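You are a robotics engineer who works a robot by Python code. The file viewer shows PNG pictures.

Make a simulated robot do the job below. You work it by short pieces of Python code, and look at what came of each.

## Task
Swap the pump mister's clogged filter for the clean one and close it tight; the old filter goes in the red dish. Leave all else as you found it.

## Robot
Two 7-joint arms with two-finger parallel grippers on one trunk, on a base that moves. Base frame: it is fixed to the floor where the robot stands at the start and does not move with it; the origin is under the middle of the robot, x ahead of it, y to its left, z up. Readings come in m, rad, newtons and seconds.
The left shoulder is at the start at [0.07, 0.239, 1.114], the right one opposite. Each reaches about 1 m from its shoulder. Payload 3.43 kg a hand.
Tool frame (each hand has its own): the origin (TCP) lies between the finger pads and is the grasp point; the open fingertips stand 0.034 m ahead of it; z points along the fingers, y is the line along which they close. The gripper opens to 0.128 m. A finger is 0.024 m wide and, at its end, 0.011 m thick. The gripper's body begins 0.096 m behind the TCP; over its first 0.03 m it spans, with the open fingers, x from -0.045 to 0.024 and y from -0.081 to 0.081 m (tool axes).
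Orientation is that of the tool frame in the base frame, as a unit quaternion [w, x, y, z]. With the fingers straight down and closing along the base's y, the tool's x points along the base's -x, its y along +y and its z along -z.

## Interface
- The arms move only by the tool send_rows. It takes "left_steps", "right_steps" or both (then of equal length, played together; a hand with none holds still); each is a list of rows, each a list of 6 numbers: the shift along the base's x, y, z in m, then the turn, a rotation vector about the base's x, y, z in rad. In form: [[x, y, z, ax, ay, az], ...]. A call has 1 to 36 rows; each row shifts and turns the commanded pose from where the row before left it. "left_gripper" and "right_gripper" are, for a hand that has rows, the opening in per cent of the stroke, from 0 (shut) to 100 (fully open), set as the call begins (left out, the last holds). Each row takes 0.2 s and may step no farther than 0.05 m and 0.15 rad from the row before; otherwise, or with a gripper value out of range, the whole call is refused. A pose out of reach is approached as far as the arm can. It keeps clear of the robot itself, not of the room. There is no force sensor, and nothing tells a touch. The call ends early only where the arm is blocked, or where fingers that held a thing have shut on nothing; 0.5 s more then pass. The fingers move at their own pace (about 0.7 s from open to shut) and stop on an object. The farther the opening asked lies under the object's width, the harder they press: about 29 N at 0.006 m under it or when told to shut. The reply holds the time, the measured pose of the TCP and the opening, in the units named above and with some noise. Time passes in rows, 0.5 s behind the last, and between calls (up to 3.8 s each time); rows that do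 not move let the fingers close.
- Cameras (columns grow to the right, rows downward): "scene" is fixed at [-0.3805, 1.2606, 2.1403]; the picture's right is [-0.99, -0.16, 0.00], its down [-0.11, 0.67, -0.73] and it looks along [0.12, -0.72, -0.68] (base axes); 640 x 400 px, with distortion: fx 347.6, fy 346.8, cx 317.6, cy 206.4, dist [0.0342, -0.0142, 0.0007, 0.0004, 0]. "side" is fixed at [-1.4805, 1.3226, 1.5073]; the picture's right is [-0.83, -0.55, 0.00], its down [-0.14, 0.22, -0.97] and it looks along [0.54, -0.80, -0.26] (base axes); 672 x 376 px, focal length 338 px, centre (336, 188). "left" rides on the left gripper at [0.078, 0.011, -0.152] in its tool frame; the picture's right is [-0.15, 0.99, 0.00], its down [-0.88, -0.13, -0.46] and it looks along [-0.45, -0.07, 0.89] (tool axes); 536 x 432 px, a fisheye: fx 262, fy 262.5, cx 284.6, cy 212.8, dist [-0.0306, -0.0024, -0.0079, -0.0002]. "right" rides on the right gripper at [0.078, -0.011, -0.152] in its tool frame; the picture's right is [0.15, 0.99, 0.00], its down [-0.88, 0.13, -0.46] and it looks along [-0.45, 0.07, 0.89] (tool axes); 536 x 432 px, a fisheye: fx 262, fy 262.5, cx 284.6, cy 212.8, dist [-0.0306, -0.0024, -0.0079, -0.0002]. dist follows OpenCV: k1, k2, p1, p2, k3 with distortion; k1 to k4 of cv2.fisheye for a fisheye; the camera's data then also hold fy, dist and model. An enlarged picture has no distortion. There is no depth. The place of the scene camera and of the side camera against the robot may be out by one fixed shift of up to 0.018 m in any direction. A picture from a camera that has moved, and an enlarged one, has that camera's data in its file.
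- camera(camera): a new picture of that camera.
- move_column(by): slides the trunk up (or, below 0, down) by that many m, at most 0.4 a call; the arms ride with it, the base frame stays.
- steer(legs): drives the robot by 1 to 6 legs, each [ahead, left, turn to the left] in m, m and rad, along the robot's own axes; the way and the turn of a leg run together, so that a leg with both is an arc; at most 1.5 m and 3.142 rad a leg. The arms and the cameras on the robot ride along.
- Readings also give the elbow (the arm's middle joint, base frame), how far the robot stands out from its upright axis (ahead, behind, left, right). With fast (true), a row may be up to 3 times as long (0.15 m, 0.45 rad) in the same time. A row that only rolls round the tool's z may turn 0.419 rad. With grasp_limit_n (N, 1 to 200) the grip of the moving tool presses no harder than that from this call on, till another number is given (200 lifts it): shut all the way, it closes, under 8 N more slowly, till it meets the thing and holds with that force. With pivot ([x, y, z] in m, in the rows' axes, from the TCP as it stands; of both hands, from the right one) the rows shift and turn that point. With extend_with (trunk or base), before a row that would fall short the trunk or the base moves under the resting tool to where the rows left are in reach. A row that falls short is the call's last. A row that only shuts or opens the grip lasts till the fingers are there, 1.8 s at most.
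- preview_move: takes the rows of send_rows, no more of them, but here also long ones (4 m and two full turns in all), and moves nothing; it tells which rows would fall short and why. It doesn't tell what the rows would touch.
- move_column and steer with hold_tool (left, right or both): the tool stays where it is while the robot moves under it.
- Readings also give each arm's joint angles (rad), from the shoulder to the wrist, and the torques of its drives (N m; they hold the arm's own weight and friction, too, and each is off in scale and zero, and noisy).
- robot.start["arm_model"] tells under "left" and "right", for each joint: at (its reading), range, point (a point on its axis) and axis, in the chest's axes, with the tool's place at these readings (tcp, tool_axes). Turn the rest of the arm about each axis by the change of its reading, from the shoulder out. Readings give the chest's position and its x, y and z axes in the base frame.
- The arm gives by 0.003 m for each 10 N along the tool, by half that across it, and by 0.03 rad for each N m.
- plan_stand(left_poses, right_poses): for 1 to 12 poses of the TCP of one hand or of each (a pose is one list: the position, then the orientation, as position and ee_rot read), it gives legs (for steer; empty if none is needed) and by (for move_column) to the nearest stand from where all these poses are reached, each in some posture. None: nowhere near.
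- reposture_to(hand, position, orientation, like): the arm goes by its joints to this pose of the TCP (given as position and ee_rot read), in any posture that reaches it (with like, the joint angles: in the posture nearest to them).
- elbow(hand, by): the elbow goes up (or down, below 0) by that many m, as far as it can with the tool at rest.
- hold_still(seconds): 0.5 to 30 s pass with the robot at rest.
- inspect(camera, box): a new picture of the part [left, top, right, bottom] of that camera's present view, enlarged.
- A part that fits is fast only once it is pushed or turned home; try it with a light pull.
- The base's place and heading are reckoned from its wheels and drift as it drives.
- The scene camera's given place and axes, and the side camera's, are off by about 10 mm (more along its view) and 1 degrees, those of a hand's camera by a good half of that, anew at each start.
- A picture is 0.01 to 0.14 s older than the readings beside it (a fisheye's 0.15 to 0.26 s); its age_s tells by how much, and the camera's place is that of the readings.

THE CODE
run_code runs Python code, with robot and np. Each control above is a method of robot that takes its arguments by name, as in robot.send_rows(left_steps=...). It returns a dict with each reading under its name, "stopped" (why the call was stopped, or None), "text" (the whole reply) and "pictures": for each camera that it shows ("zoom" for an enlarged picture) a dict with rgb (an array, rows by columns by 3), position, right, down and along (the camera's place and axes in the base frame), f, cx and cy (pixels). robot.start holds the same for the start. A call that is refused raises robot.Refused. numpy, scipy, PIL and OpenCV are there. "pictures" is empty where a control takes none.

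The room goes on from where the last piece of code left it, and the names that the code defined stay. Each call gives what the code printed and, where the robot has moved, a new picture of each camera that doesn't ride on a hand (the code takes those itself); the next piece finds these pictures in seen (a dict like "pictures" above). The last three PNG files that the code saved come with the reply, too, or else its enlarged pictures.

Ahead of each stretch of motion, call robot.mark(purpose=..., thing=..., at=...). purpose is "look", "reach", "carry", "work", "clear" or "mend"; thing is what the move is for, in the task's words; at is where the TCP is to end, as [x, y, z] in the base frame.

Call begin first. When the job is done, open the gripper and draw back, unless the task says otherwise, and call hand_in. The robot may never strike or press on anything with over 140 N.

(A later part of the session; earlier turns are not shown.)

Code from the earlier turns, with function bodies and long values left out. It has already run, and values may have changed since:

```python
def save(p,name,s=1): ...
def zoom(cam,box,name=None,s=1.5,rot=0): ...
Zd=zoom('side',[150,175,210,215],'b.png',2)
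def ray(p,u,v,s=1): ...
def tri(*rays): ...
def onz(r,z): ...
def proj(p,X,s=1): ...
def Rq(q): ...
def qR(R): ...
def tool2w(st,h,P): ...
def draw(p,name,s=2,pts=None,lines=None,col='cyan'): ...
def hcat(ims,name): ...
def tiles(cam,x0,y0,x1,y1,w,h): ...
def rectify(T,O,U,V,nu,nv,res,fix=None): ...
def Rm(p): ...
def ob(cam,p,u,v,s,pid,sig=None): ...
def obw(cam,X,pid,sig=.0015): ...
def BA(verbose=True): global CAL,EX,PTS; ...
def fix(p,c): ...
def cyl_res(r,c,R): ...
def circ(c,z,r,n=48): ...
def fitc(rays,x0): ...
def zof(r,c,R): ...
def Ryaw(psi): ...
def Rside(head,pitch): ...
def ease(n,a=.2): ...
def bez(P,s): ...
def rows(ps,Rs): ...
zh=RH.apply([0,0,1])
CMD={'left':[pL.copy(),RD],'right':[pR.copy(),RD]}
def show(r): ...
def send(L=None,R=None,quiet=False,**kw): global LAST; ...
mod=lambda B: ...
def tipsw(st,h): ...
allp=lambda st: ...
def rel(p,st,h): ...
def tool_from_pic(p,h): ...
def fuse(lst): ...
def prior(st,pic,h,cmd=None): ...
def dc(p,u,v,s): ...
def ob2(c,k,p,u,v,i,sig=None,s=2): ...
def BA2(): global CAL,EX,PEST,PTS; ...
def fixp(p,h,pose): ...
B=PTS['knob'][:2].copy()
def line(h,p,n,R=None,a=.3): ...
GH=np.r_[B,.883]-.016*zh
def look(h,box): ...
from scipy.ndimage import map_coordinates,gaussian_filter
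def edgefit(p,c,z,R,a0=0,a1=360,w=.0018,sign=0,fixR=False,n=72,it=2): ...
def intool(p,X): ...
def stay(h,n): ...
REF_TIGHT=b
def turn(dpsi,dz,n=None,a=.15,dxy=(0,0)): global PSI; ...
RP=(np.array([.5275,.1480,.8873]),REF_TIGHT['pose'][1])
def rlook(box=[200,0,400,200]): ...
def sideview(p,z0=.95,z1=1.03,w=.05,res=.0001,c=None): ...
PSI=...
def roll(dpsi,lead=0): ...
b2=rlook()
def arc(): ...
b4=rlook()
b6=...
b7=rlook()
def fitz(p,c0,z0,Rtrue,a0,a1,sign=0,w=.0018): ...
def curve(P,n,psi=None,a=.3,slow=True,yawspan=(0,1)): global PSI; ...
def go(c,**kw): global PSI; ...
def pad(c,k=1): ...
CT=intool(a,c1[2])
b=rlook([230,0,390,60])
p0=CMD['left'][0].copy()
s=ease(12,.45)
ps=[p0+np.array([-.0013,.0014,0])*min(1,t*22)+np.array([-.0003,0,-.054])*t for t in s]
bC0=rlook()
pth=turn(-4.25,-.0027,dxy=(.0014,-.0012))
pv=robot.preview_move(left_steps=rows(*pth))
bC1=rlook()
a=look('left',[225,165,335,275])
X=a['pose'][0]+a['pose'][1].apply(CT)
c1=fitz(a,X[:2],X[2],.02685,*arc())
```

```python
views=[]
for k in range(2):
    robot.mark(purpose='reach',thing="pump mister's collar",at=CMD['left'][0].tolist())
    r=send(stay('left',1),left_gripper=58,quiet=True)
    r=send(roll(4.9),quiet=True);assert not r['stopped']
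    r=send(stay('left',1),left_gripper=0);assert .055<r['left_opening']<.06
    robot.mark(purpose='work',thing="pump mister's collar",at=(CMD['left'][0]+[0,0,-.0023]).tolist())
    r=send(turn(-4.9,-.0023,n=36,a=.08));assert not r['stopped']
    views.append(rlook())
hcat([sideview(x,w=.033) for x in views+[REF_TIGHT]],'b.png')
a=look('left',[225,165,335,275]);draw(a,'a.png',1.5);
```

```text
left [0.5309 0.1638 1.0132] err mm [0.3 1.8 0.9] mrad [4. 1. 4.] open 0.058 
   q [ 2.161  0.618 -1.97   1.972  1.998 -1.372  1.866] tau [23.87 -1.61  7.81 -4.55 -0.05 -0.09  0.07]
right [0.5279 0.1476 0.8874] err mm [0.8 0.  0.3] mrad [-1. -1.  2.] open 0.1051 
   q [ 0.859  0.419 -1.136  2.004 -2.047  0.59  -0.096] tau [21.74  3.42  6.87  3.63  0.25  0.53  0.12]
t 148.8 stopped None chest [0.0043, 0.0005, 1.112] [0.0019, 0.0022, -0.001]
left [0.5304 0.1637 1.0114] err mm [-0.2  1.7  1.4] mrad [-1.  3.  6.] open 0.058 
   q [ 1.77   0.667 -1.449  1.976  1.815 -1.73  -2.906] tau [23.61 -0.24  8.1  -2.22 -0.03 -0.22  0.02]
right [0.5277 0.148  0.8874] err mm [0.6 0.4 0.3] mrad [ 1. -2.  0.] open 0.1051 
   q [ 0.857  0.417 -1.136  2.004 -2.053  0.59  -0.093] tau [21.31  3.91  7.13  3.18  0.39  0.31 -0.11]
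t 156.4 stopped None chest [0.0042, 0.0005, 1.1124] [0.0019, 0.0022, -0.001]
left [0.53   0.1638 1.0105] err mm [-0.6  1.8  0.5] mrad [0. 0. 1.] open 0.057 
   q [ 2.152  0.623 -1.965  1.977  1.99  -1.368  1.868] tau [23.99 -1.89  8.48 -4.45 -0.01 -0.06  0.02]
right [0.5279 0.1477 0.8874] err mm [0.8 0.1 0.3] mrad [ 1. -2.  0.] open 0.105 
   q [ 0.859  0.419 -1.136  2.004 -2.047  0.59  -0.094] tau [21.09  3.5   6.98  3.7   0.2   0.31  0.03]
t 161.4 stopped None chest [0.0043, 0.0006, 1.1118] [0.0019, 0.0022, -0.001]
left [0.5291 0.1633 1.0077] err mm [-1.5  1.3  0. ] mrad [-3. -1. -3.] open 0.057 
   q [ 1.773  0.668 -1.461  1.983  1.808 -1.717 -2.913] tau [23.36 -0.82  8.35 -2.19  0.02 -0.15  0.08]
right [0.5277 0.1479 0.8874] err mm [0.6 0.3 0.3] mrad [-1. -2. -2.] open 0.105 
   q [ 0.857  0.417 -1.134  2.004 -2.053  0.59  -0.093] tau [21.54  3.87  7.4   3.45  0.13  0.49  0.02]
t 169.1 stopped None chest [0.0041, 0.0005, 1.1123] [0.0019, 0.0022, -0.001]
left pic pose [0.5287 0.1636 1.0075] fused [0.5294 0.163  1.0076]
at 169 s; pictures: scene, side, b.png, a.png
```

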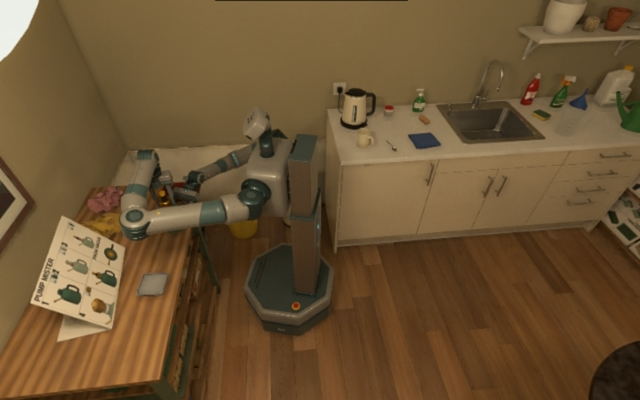

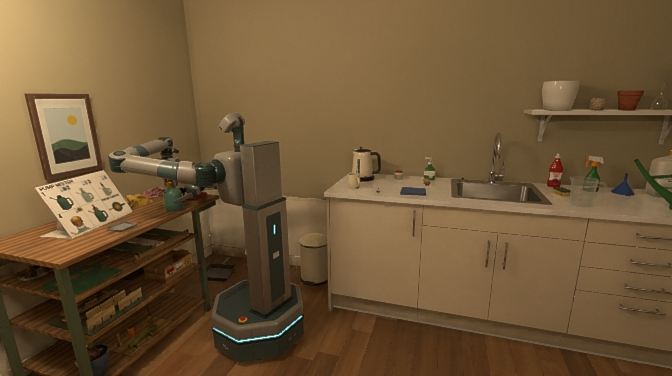

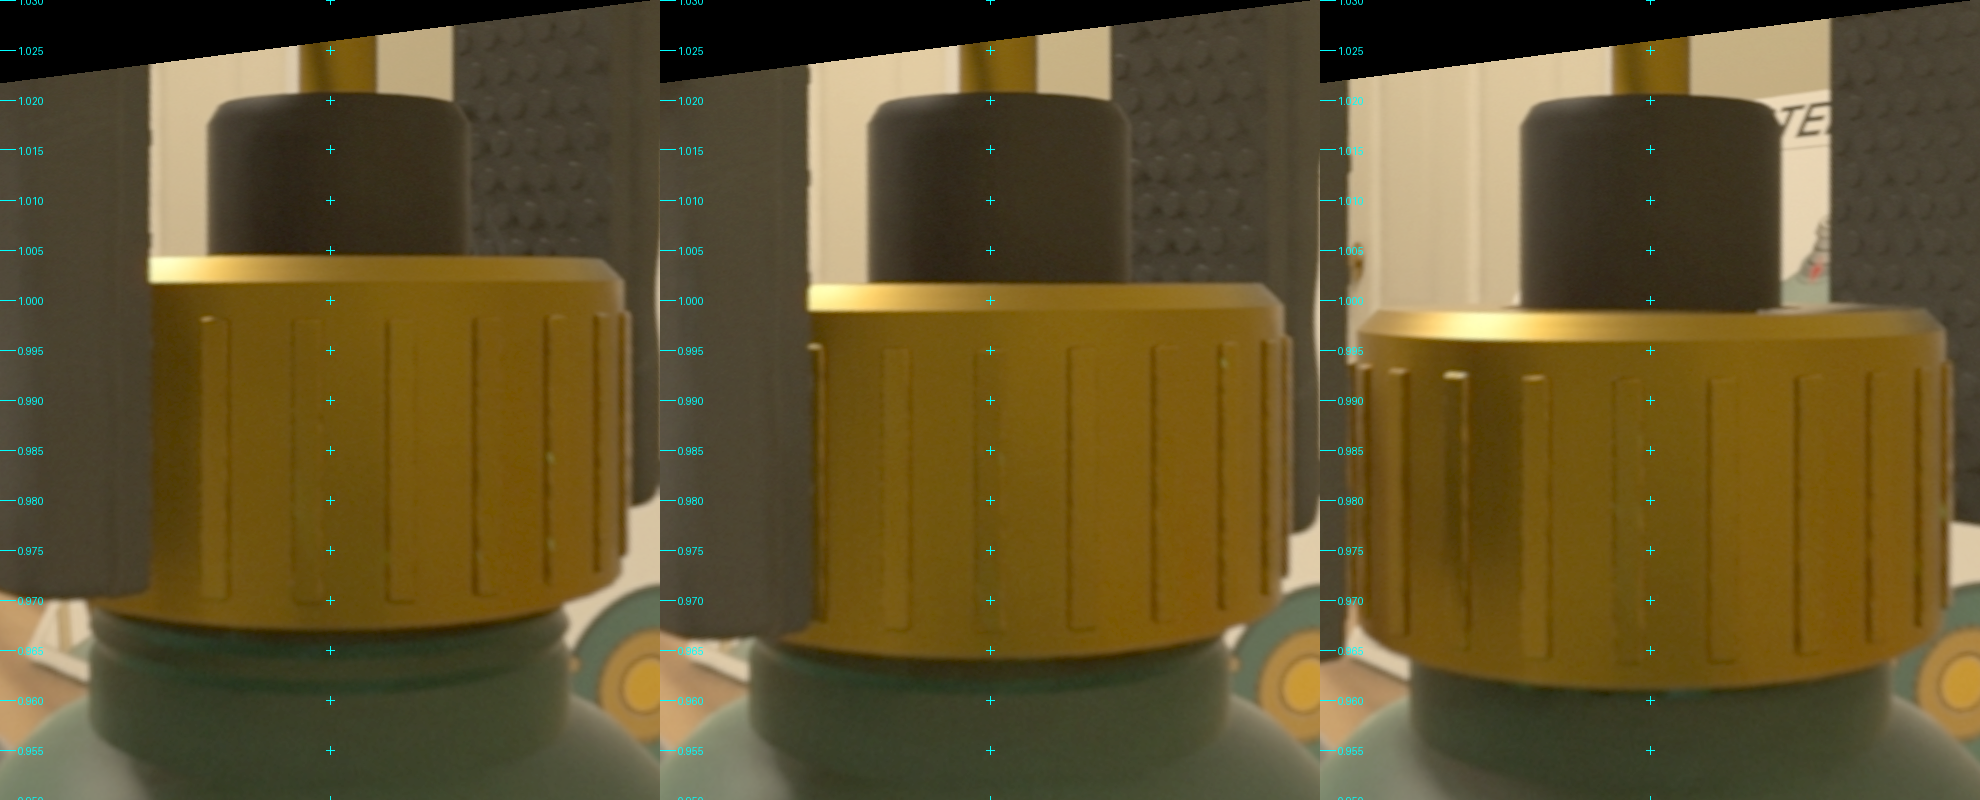

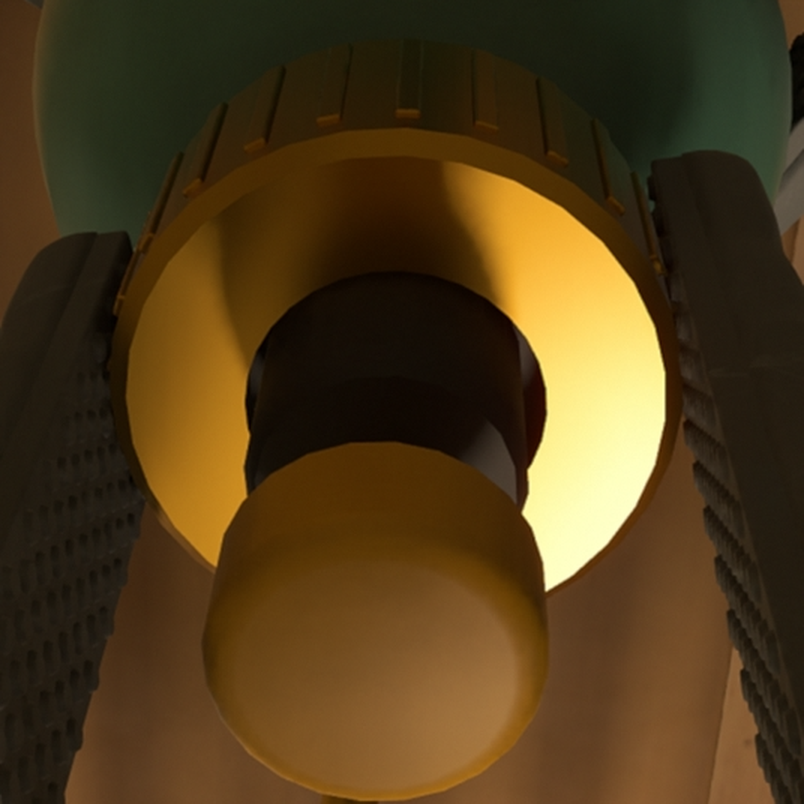

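```python
def colz(p):
    p=fixp(p,'right',RP);g=np.sqrt(p['rgb'][...,0].astype(float));out=[]
    for an in np.radians(np.linspace(-105,-65,21)):
        zz=np.linspace(.966,.982,321);X=np.stack([np.full(321,B[0]+.0287*np.cos(an)),np.full(321,B[1]+.0287*np.sin(an)),zz],1);uv=proj(p,X)
        v=np.gradient(gaussian_filter(map_coordinates(g,[uv[:,1],uv[:,0]],order=3),3));out.append(zz[v.argmax()])
    o=np.sort(out);return round(float(o[4:-4].mean())*1e3,2)
print([colz(x) for x in [REF_TIGHT,b2,b4,b7,bC1]+views])
robot.mark(purpose='reach',thing="pump mister's collar",at=CMD['left'][0].tolist())
r=send(stay('left',1),left_gripper=58,quiet=True)
r=send(roll(5.9),quiet=True);assert not r['stopped']
r=send(stay('left',1),left_gripper=0);assert .055<r['left_opening']<.06
aT0=look('left',[225,165,335,275])
robot.mark(purpose='work',thing="pump mister's collar",at=(CMD['left'][0]+[0,0,-.0024]).tolist())
r=send(turn(-4.8,-.0023,n=36,a=.1));assert not r['stopped']
v=rlook();print(colz(v),PSI);hcat([sideview(x,w=.033) for x in [v,REF_TIGHT]],'b.png')
aT1=look('left',[225,165,335,275]);hcat([draw(x,None,1.3) for x in(aT0,aT1)],'a.png')
```

```text
[969.2, 971.9, 974.66, 977.02, 976.35, 974.05, 971.71]
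left [0.5307 0.1633 1.0078] err mm [0.1 1.3 0.1] mrad [-2.  4.  1.] open 0.0572 
   q [ 2.241  0.583 -2.103  1.979  2.046 -1.265  2.82 ] tau [23.29 -2.01  8.1  -4.89 -0.02 -0.07  0.06]
right [0.5279 0.1476 0.8874] err mm [0.8 0.  0.3] mrad [ 0. -1. -1.] open 0.105 
   q [ 0.857  0.419 -1.136  2.004 -2.049  0.588 -0.096] tau [20.7   3.44  7.38  3.41  0.21  0.33 -0.01]
t 174.6 stopped None chest [0.004, 0.0003, 1.1127] [0.0019, 0.0022, -0.001]
left pic pose [0.5305 0.1639 1.007 ] fused [0.5306 0.1632 1.0075]
left [0.5289 0.1639 1.0043] err mm [-1.7  1.9 -1.1] mrad [-4.  0.  0.] open 0.0572 
   q [ 1.827  0.674 -1.545  1.984  1.827 -1.655 -1.822] tau [23.54 -1.07  8.27 -2.67 -0.09 -0.26  0.05]
right [0.5279 0.1478 0.8874] err mm [0.8 0.2 0.3] mrad [ 1. -2. -4.] open 0.105 
   q [ 0.855  0.417 -1.136  2.004 -2.054  0.59  -0.093] tau [20.82  3.33  7.23  3.75 -0.11  0.6   0.19]
t 182.2 stopped None chest [0.0039, 0.0004, 1.1132] [0.0019, 0.0022, -0.001]
967.94 -3.1499999999999995
left pic pose [0.5294 0.1627 1.0044] fused [0.5295 0.163  1.0046]
at 182 s; pictures: scene, side, b.png, a.png
```

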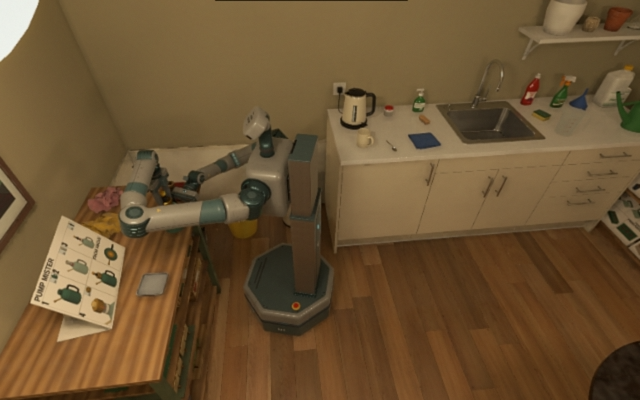

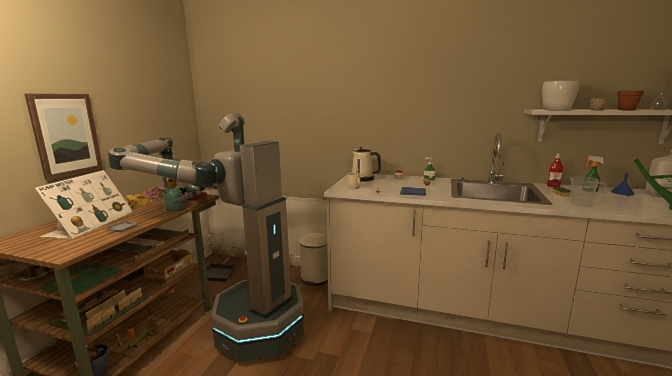

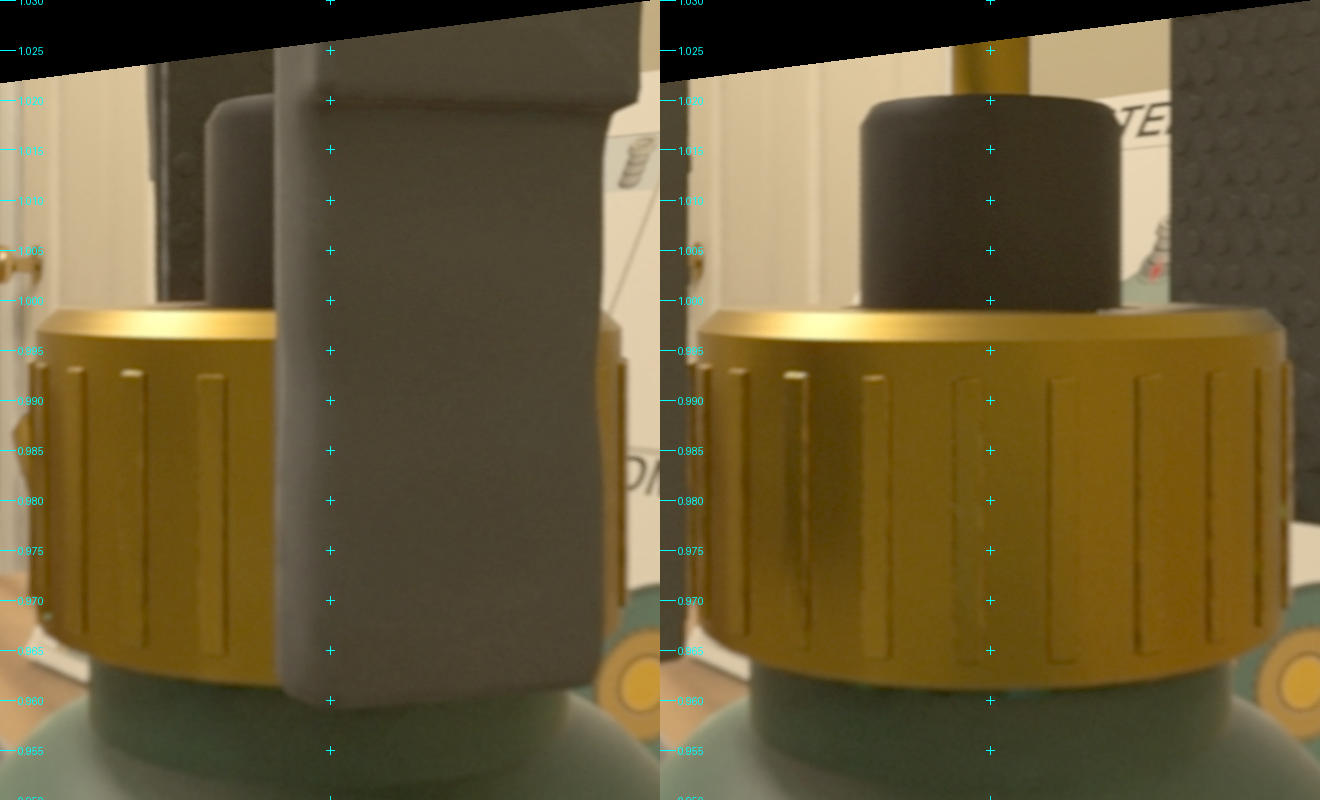

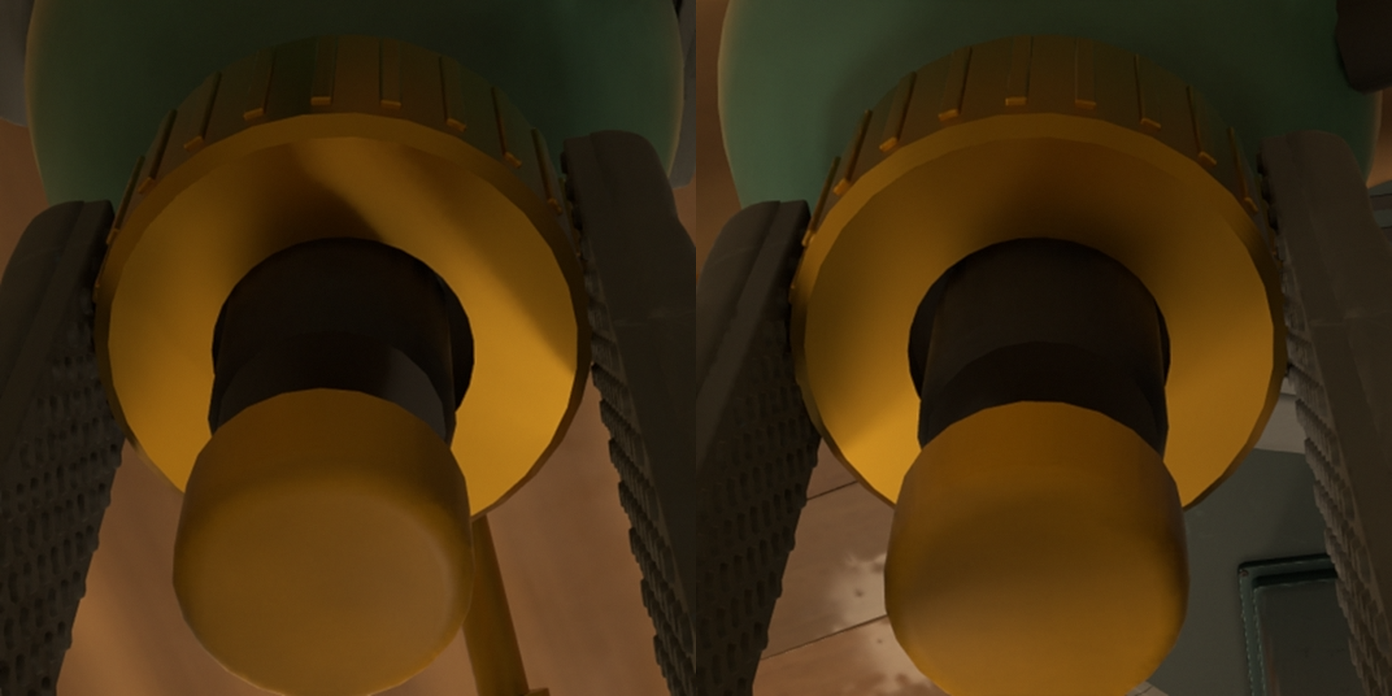

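```python
robot.mark(purpose='work',thing="pump mister's collar",at=CMD['left'][0].tolist())
r=send(pad(turn(-.55,-.0001,n=6,a=.25)))
v=rlook();print(PSI);hcat([sideview(x,w=.033) for x in [v,REF_TIGHT]],'b.png')
aT2=look('left',[225,165,335,275]);hcat([draw(x,None,1.3) for x in(aT1,aT2)],'a.png')
hcat([draw(x,None,1.3) for x in(v,REF_TIGHT)],'c.png')
```

```text
left [0.5301 0.1645 1.0045] err mm [-0.5  2.5 -0.8] mrad [ 4.  5. 26.] open 0.058 
   q [ 1.799  0.667 -1.506  1.977  1.819 -1.689 -2.342] tau [24.6  -0.45  9.01 -1.24  0.13 -0.34 -0.94]
right [0.528  0.1493 0.8881] err mm [0.9 1.7 1. ] mrad [ -0.  -1. -30.] open 0.105 
   q [ 0.836  0.41  -1.117  2.016 -2.115  0.609 -0.044] tau [20.05  4.56  5.99  3.52  0.14  0.72 -0.19]
t 183.7 stopped None chest [0.0039, 0.0004, 1.1125] [0.0019, 0.0022, -0.001]
-3.6999999999999993
left pic pose [0.5307 0.1635 1.0042] fused [0.5305 0.1634 1.0046]
at 184 s; pictures: scene, side, b.png, a.png, c.png
```

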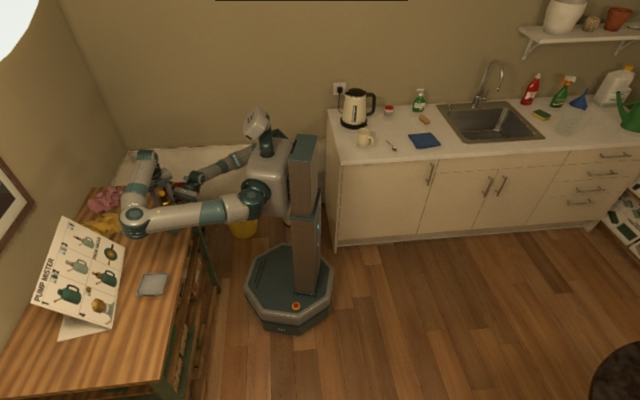

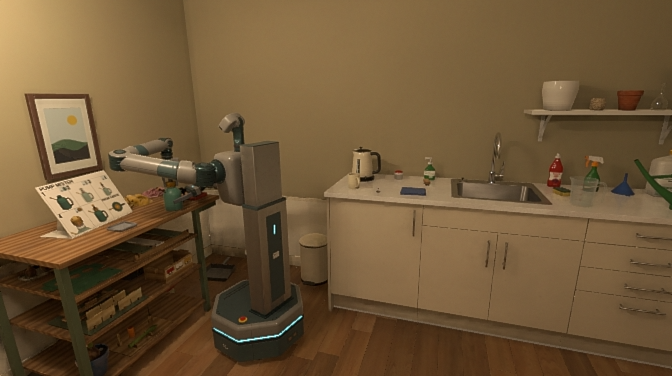

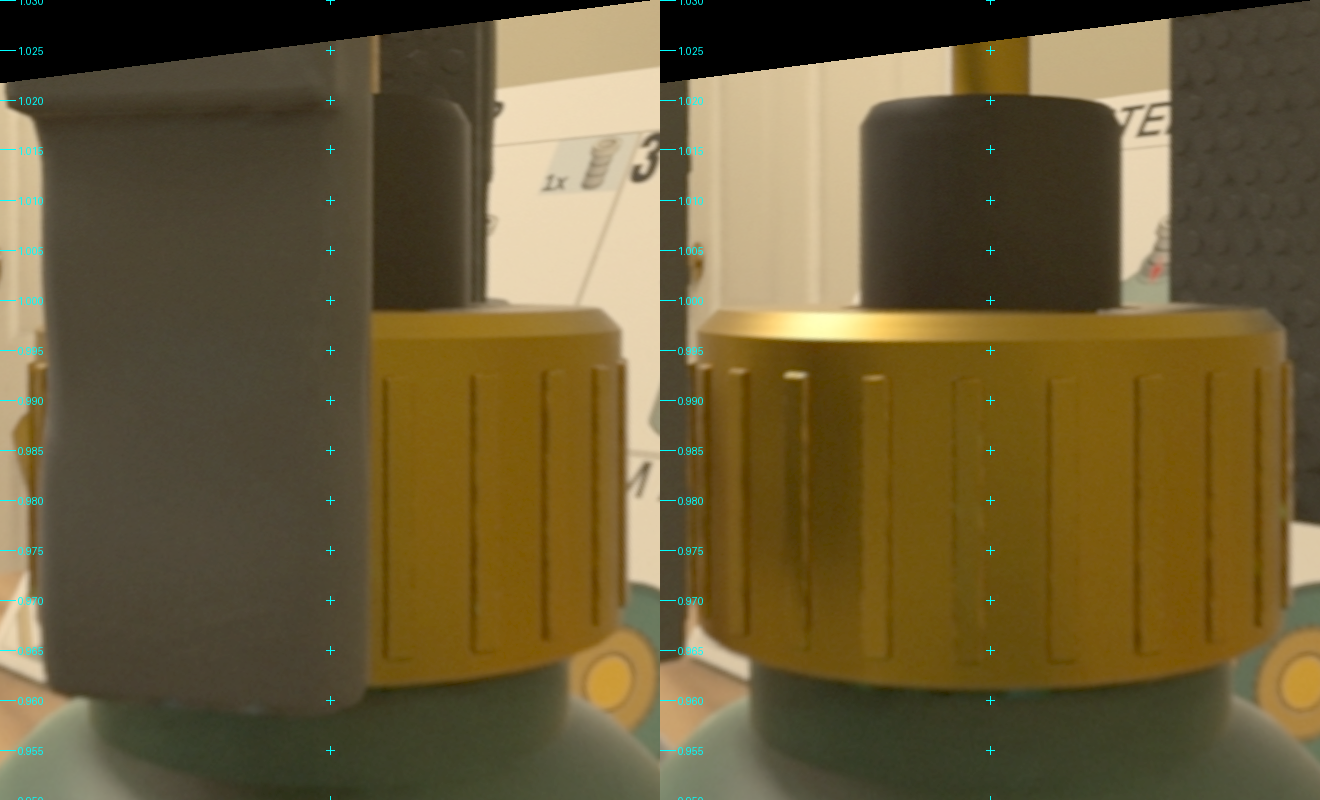

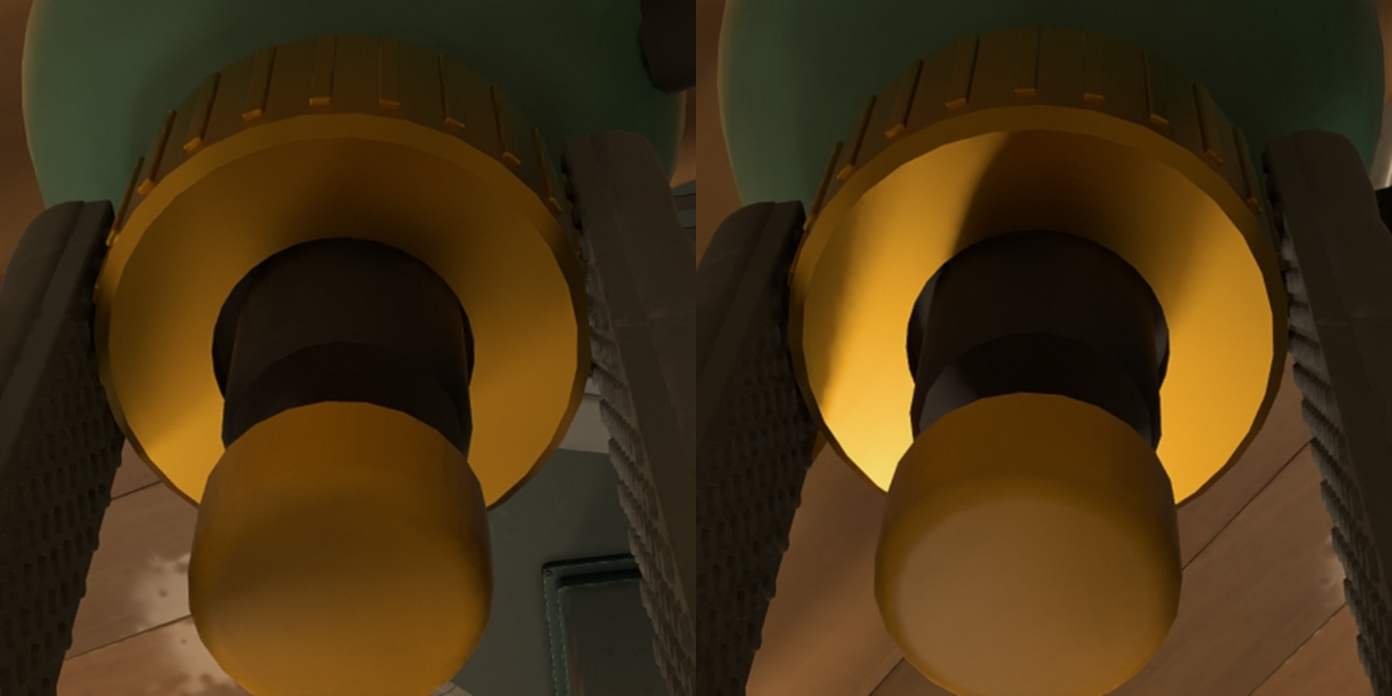

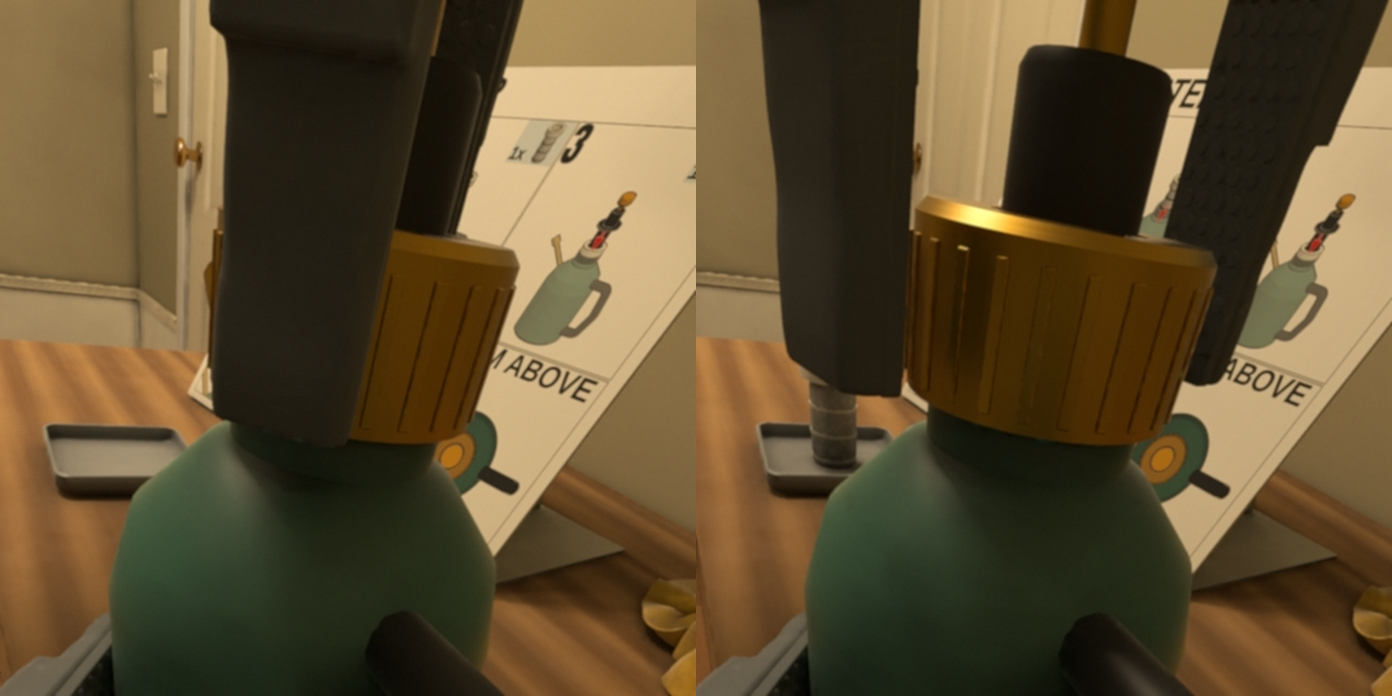

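```python
def edgez(p,R,z0,z1,angs,ch=0,sign=1,dx=0):
    p=fixp(p,'right',RP);g=np.sqrt(p['rgb'][...,ch].astype(float));out=[]
    for an in np.radians(angs):
        zz=np.linspace(z0,z1,401);X=np.stack([np.full(401,B[0]+dx+R*np.cos(an)),np.full(401,B[1]+R*np.sin(an)),zz],1);uv=proj(p,X)
        w=sign*np.gradient(gaussian_filter(map_coordinates(g,[uv[:,1],uv[:,0]],order=3),6));out.append(zz[w.argmax()])
    return round(float(np.median(out))*1e3,3),round(float(np.std(out))*1e3,3)
an=np.linspace(-88,-62,21)
for x in(REF_TIGHT,v):print(edgez(x,.0287,.967,.972,an),edgez(x,.0268,.998,1.001,np.linspace(-90,-80,11),sign=-1))
hcat([sideview(x,.955,1.025,.034,.00007) for x in [v,REF_TIGHT]],'b.png')
```

```text
(969.2, 0.043) (999.643, 0.156)
(969.45, 0.034) (999.688, 0.107)
at 184 s; pictures: b.png
```

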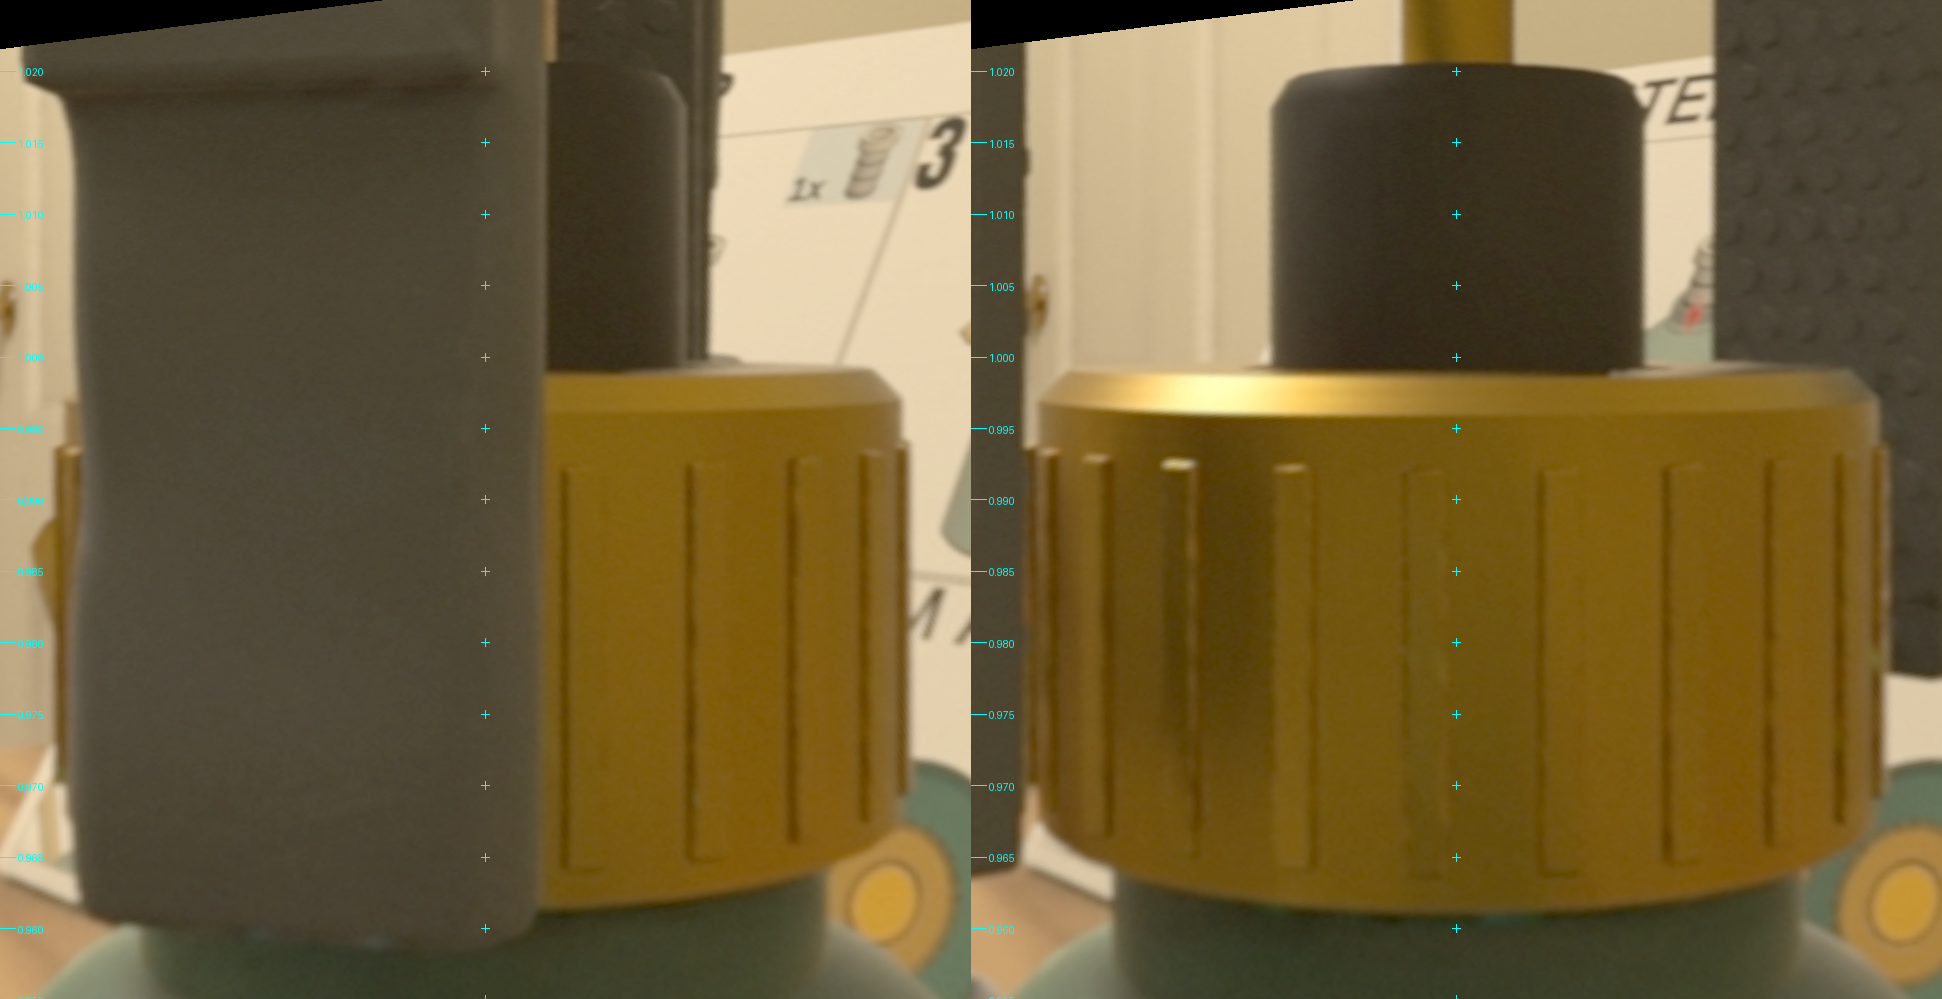

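```python
p0=CMD['left'][0].copy();EL=np.array([.505,.225,1.125]);ER=GH-.135*zh+[-.01,0,.03]
robot.mark(purpose='clear',thing="pump mister",at=EL.tolist())
r=send(stay('left',1),left_gripper=75,quiet=True)
r=send(R=stay('right',1),right_gripper=100)
n=13
c=curve([p0+[0,0,.10],p0+[0,0,.125],EL],n)
q0=CMD['right'][0];Rp=list(bez([q0,q0-.06*zh,q0-.12*zh,ER],ease(n,.3)));RR=[CMD['right'][1]]*(n+1)
print(np.array(c[0]).round(3))
pv=robot.preview_move(left_steps=rows(c[0],c[1]),right_steps=rows(Rp,RR));print(pv['text']);assert 'every row' in pv['text']
assert all(np.linalg.norm(p[:2]-p0[:2])<.012 for p in c[0] if p[2]<1.086)
r=send((c[0],c[1]),(Rp,RR))
save(robot.camera(camera='left')['pictures']['left'],'a.png',1.6);zoom('right',[235,0,365,150],'b.png',1.7);zoom('side',[105,160,225,240],'c.png',2);
```

```text
left [0.5302 0.1649 1.0047] err mm [-0.4  2.9 -0.6] mrad [ 1.  4. -3.] open 0.0961 
   q [ 1.798  0.668 -1.504  1.979  1.819 -1.691 -2.37 ] tau [25.   -1.55  9.42 -2.7  -0.08  0.07  0.08]
right [0.5269 0.1477 0.886 ] err mm [-0.2  0.1 -1.1] mrad [ 1. -0. -2.] open 0.128 
   q [ 0.853  0.419 -1.133  2.005 -2.056  0.59  -0.089] tau [22.9   1.25  7.59  4.98  0.46 -0.8  -0.15]
t 185.1 stopped None chest [0.0044, 0.0005, 1.1125] [0.0019, 0.0022, -0.001]
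[[0.531 0.162 1.005]
 [0.531 0.162 1.007]
 [0.531 0.162 1.012]
 [0.531 0.162 1.023]
 [0.531 0.162 1.039]
 [0.53  0.163 1.058]
 [0.53  0.164 1.078]
 [0.528 0.168 1.099]
 [0.524 0.178 1.116]
 [0.518 0.194 1.124]
 [0.512 0.209 1.126]
 [0.508 0.218 1.125]
 [0.506 0.224 1.125]
 [0.505 0.225 1.125]]
every row is in reach
left [0.5037 0.2263 1.1245] err mm [-1.3  1.3 -0.5] mrad [ 1.  4. -3.] open 0.0961 
   q [ 2.028  0.782 -1.48   1.923  2.033 -1.834 -2.482] tau [22.37 -2.96  8.06 -4.41 -0.07  0.06  0.07]
right [0.4944 0.0197 0.9525] err mm [-0.1  0.5  0.4] mrad [ 1. -0. -2.] open 0.128 
   q [ 0.911  0.752 -1.051  2.258 -1.801  0.574 -0.122] tau [20.13  5.71  8.2   3.62  0.4  -0.74 -0.18]
t 188.3 stopped None chest [0.004, 0.0001, 1.1129] [0.0019, 0.0022, -0.001]
at 188 s; pictures: scene, side, a.png, b.png, c.png
```

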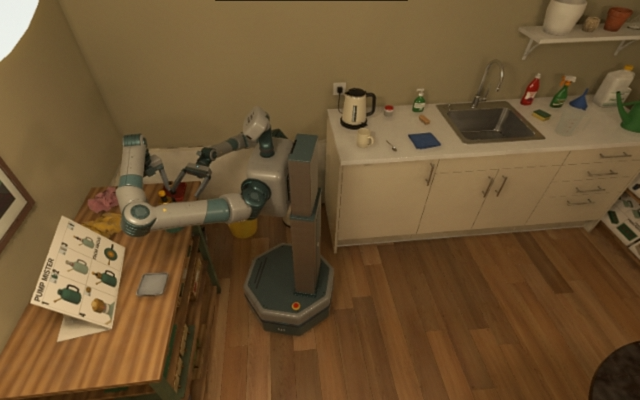

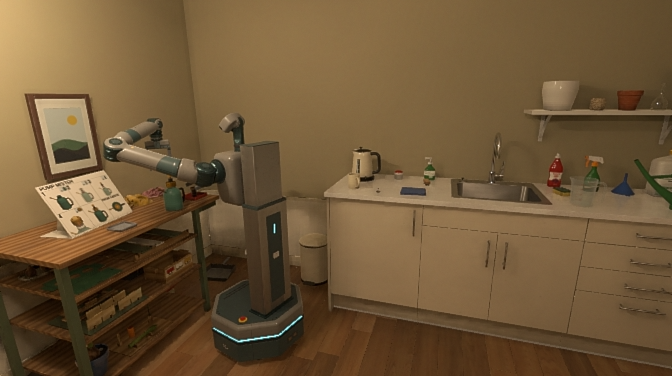

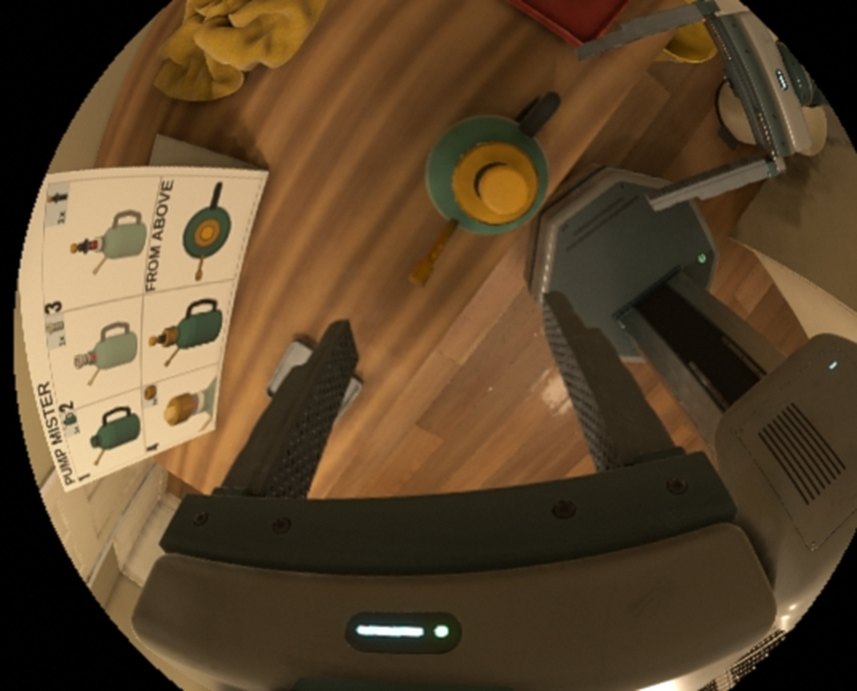

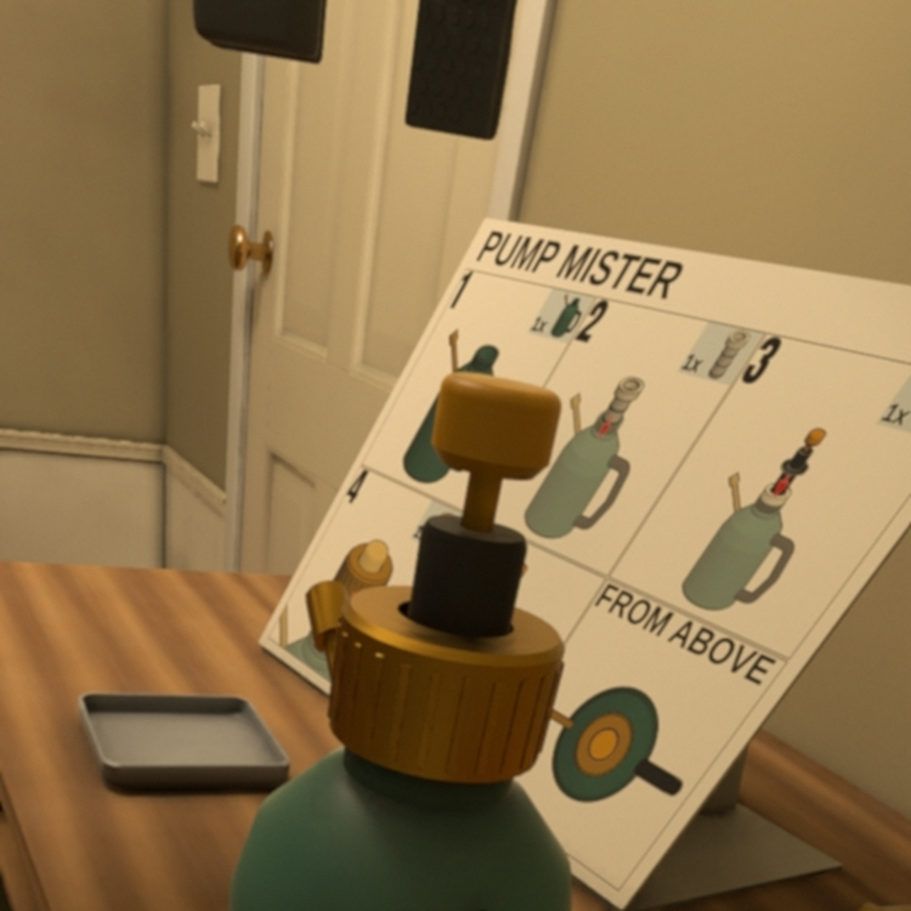

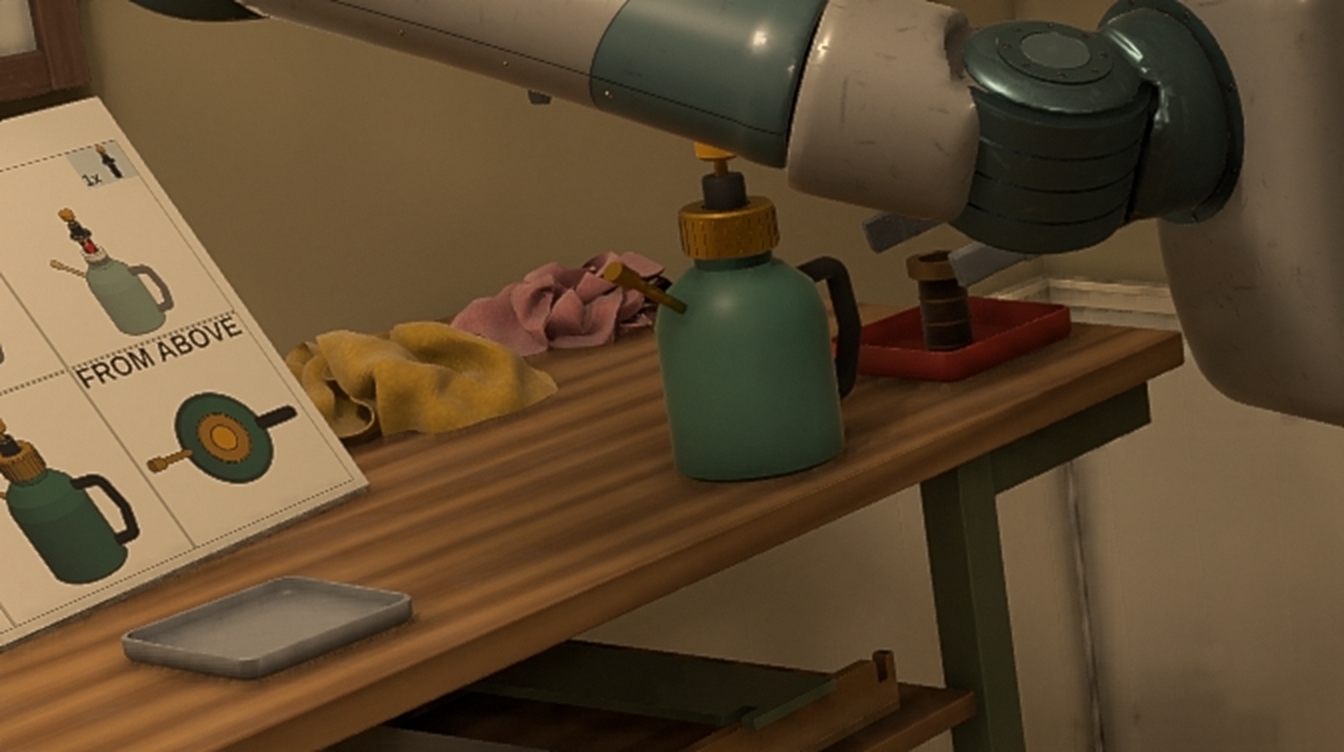

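```python
Ze=zoom('side',[150,175,210,215]);hcat([draw(x,None,1.4) for x in(Zd,Ze)],'a.png')
b=look('right',[260,50,340,140]);draw(b,'b.png',1.7,None,[circ(B,.9698,.0287),circ(B,.9975,.0287)]);
```

```text
right pic pose [0.494  0.0202 0.9528] fused [0.4943 0.0197 0.9525]
at 188 s; pictures: a.png, b.png
```

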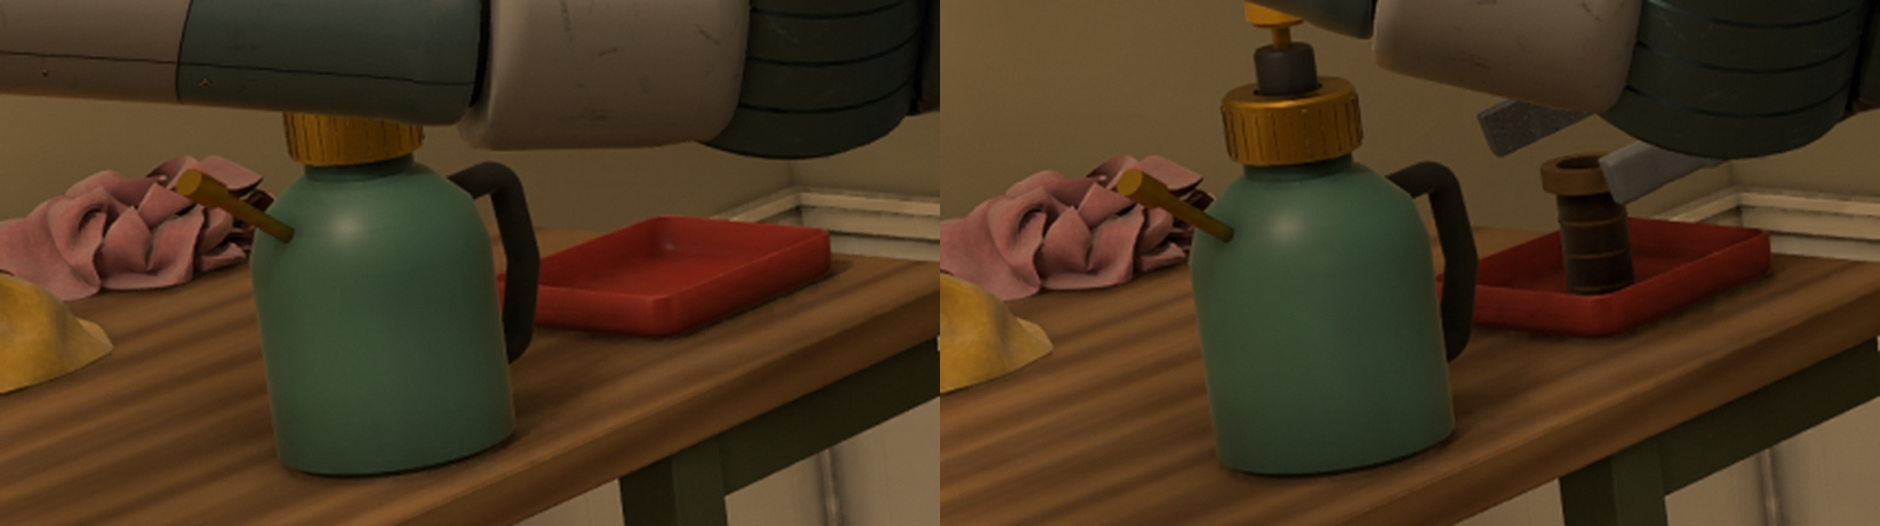

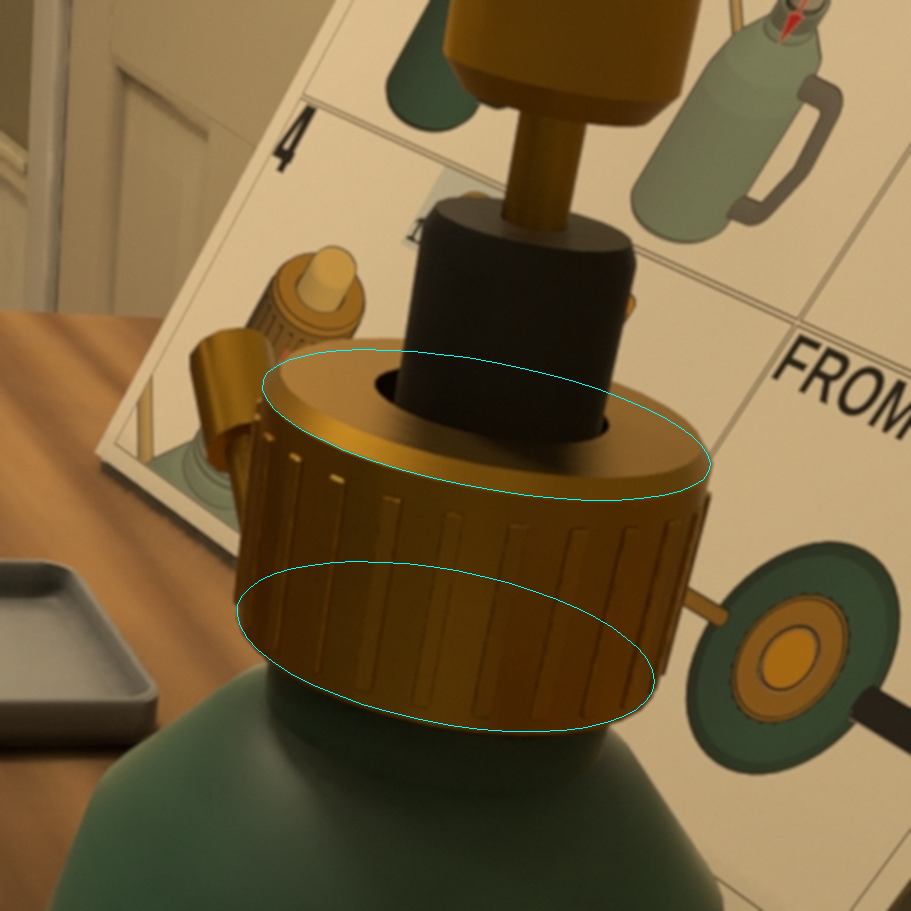

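Request:
hand_in()

```text
Handed in.
```

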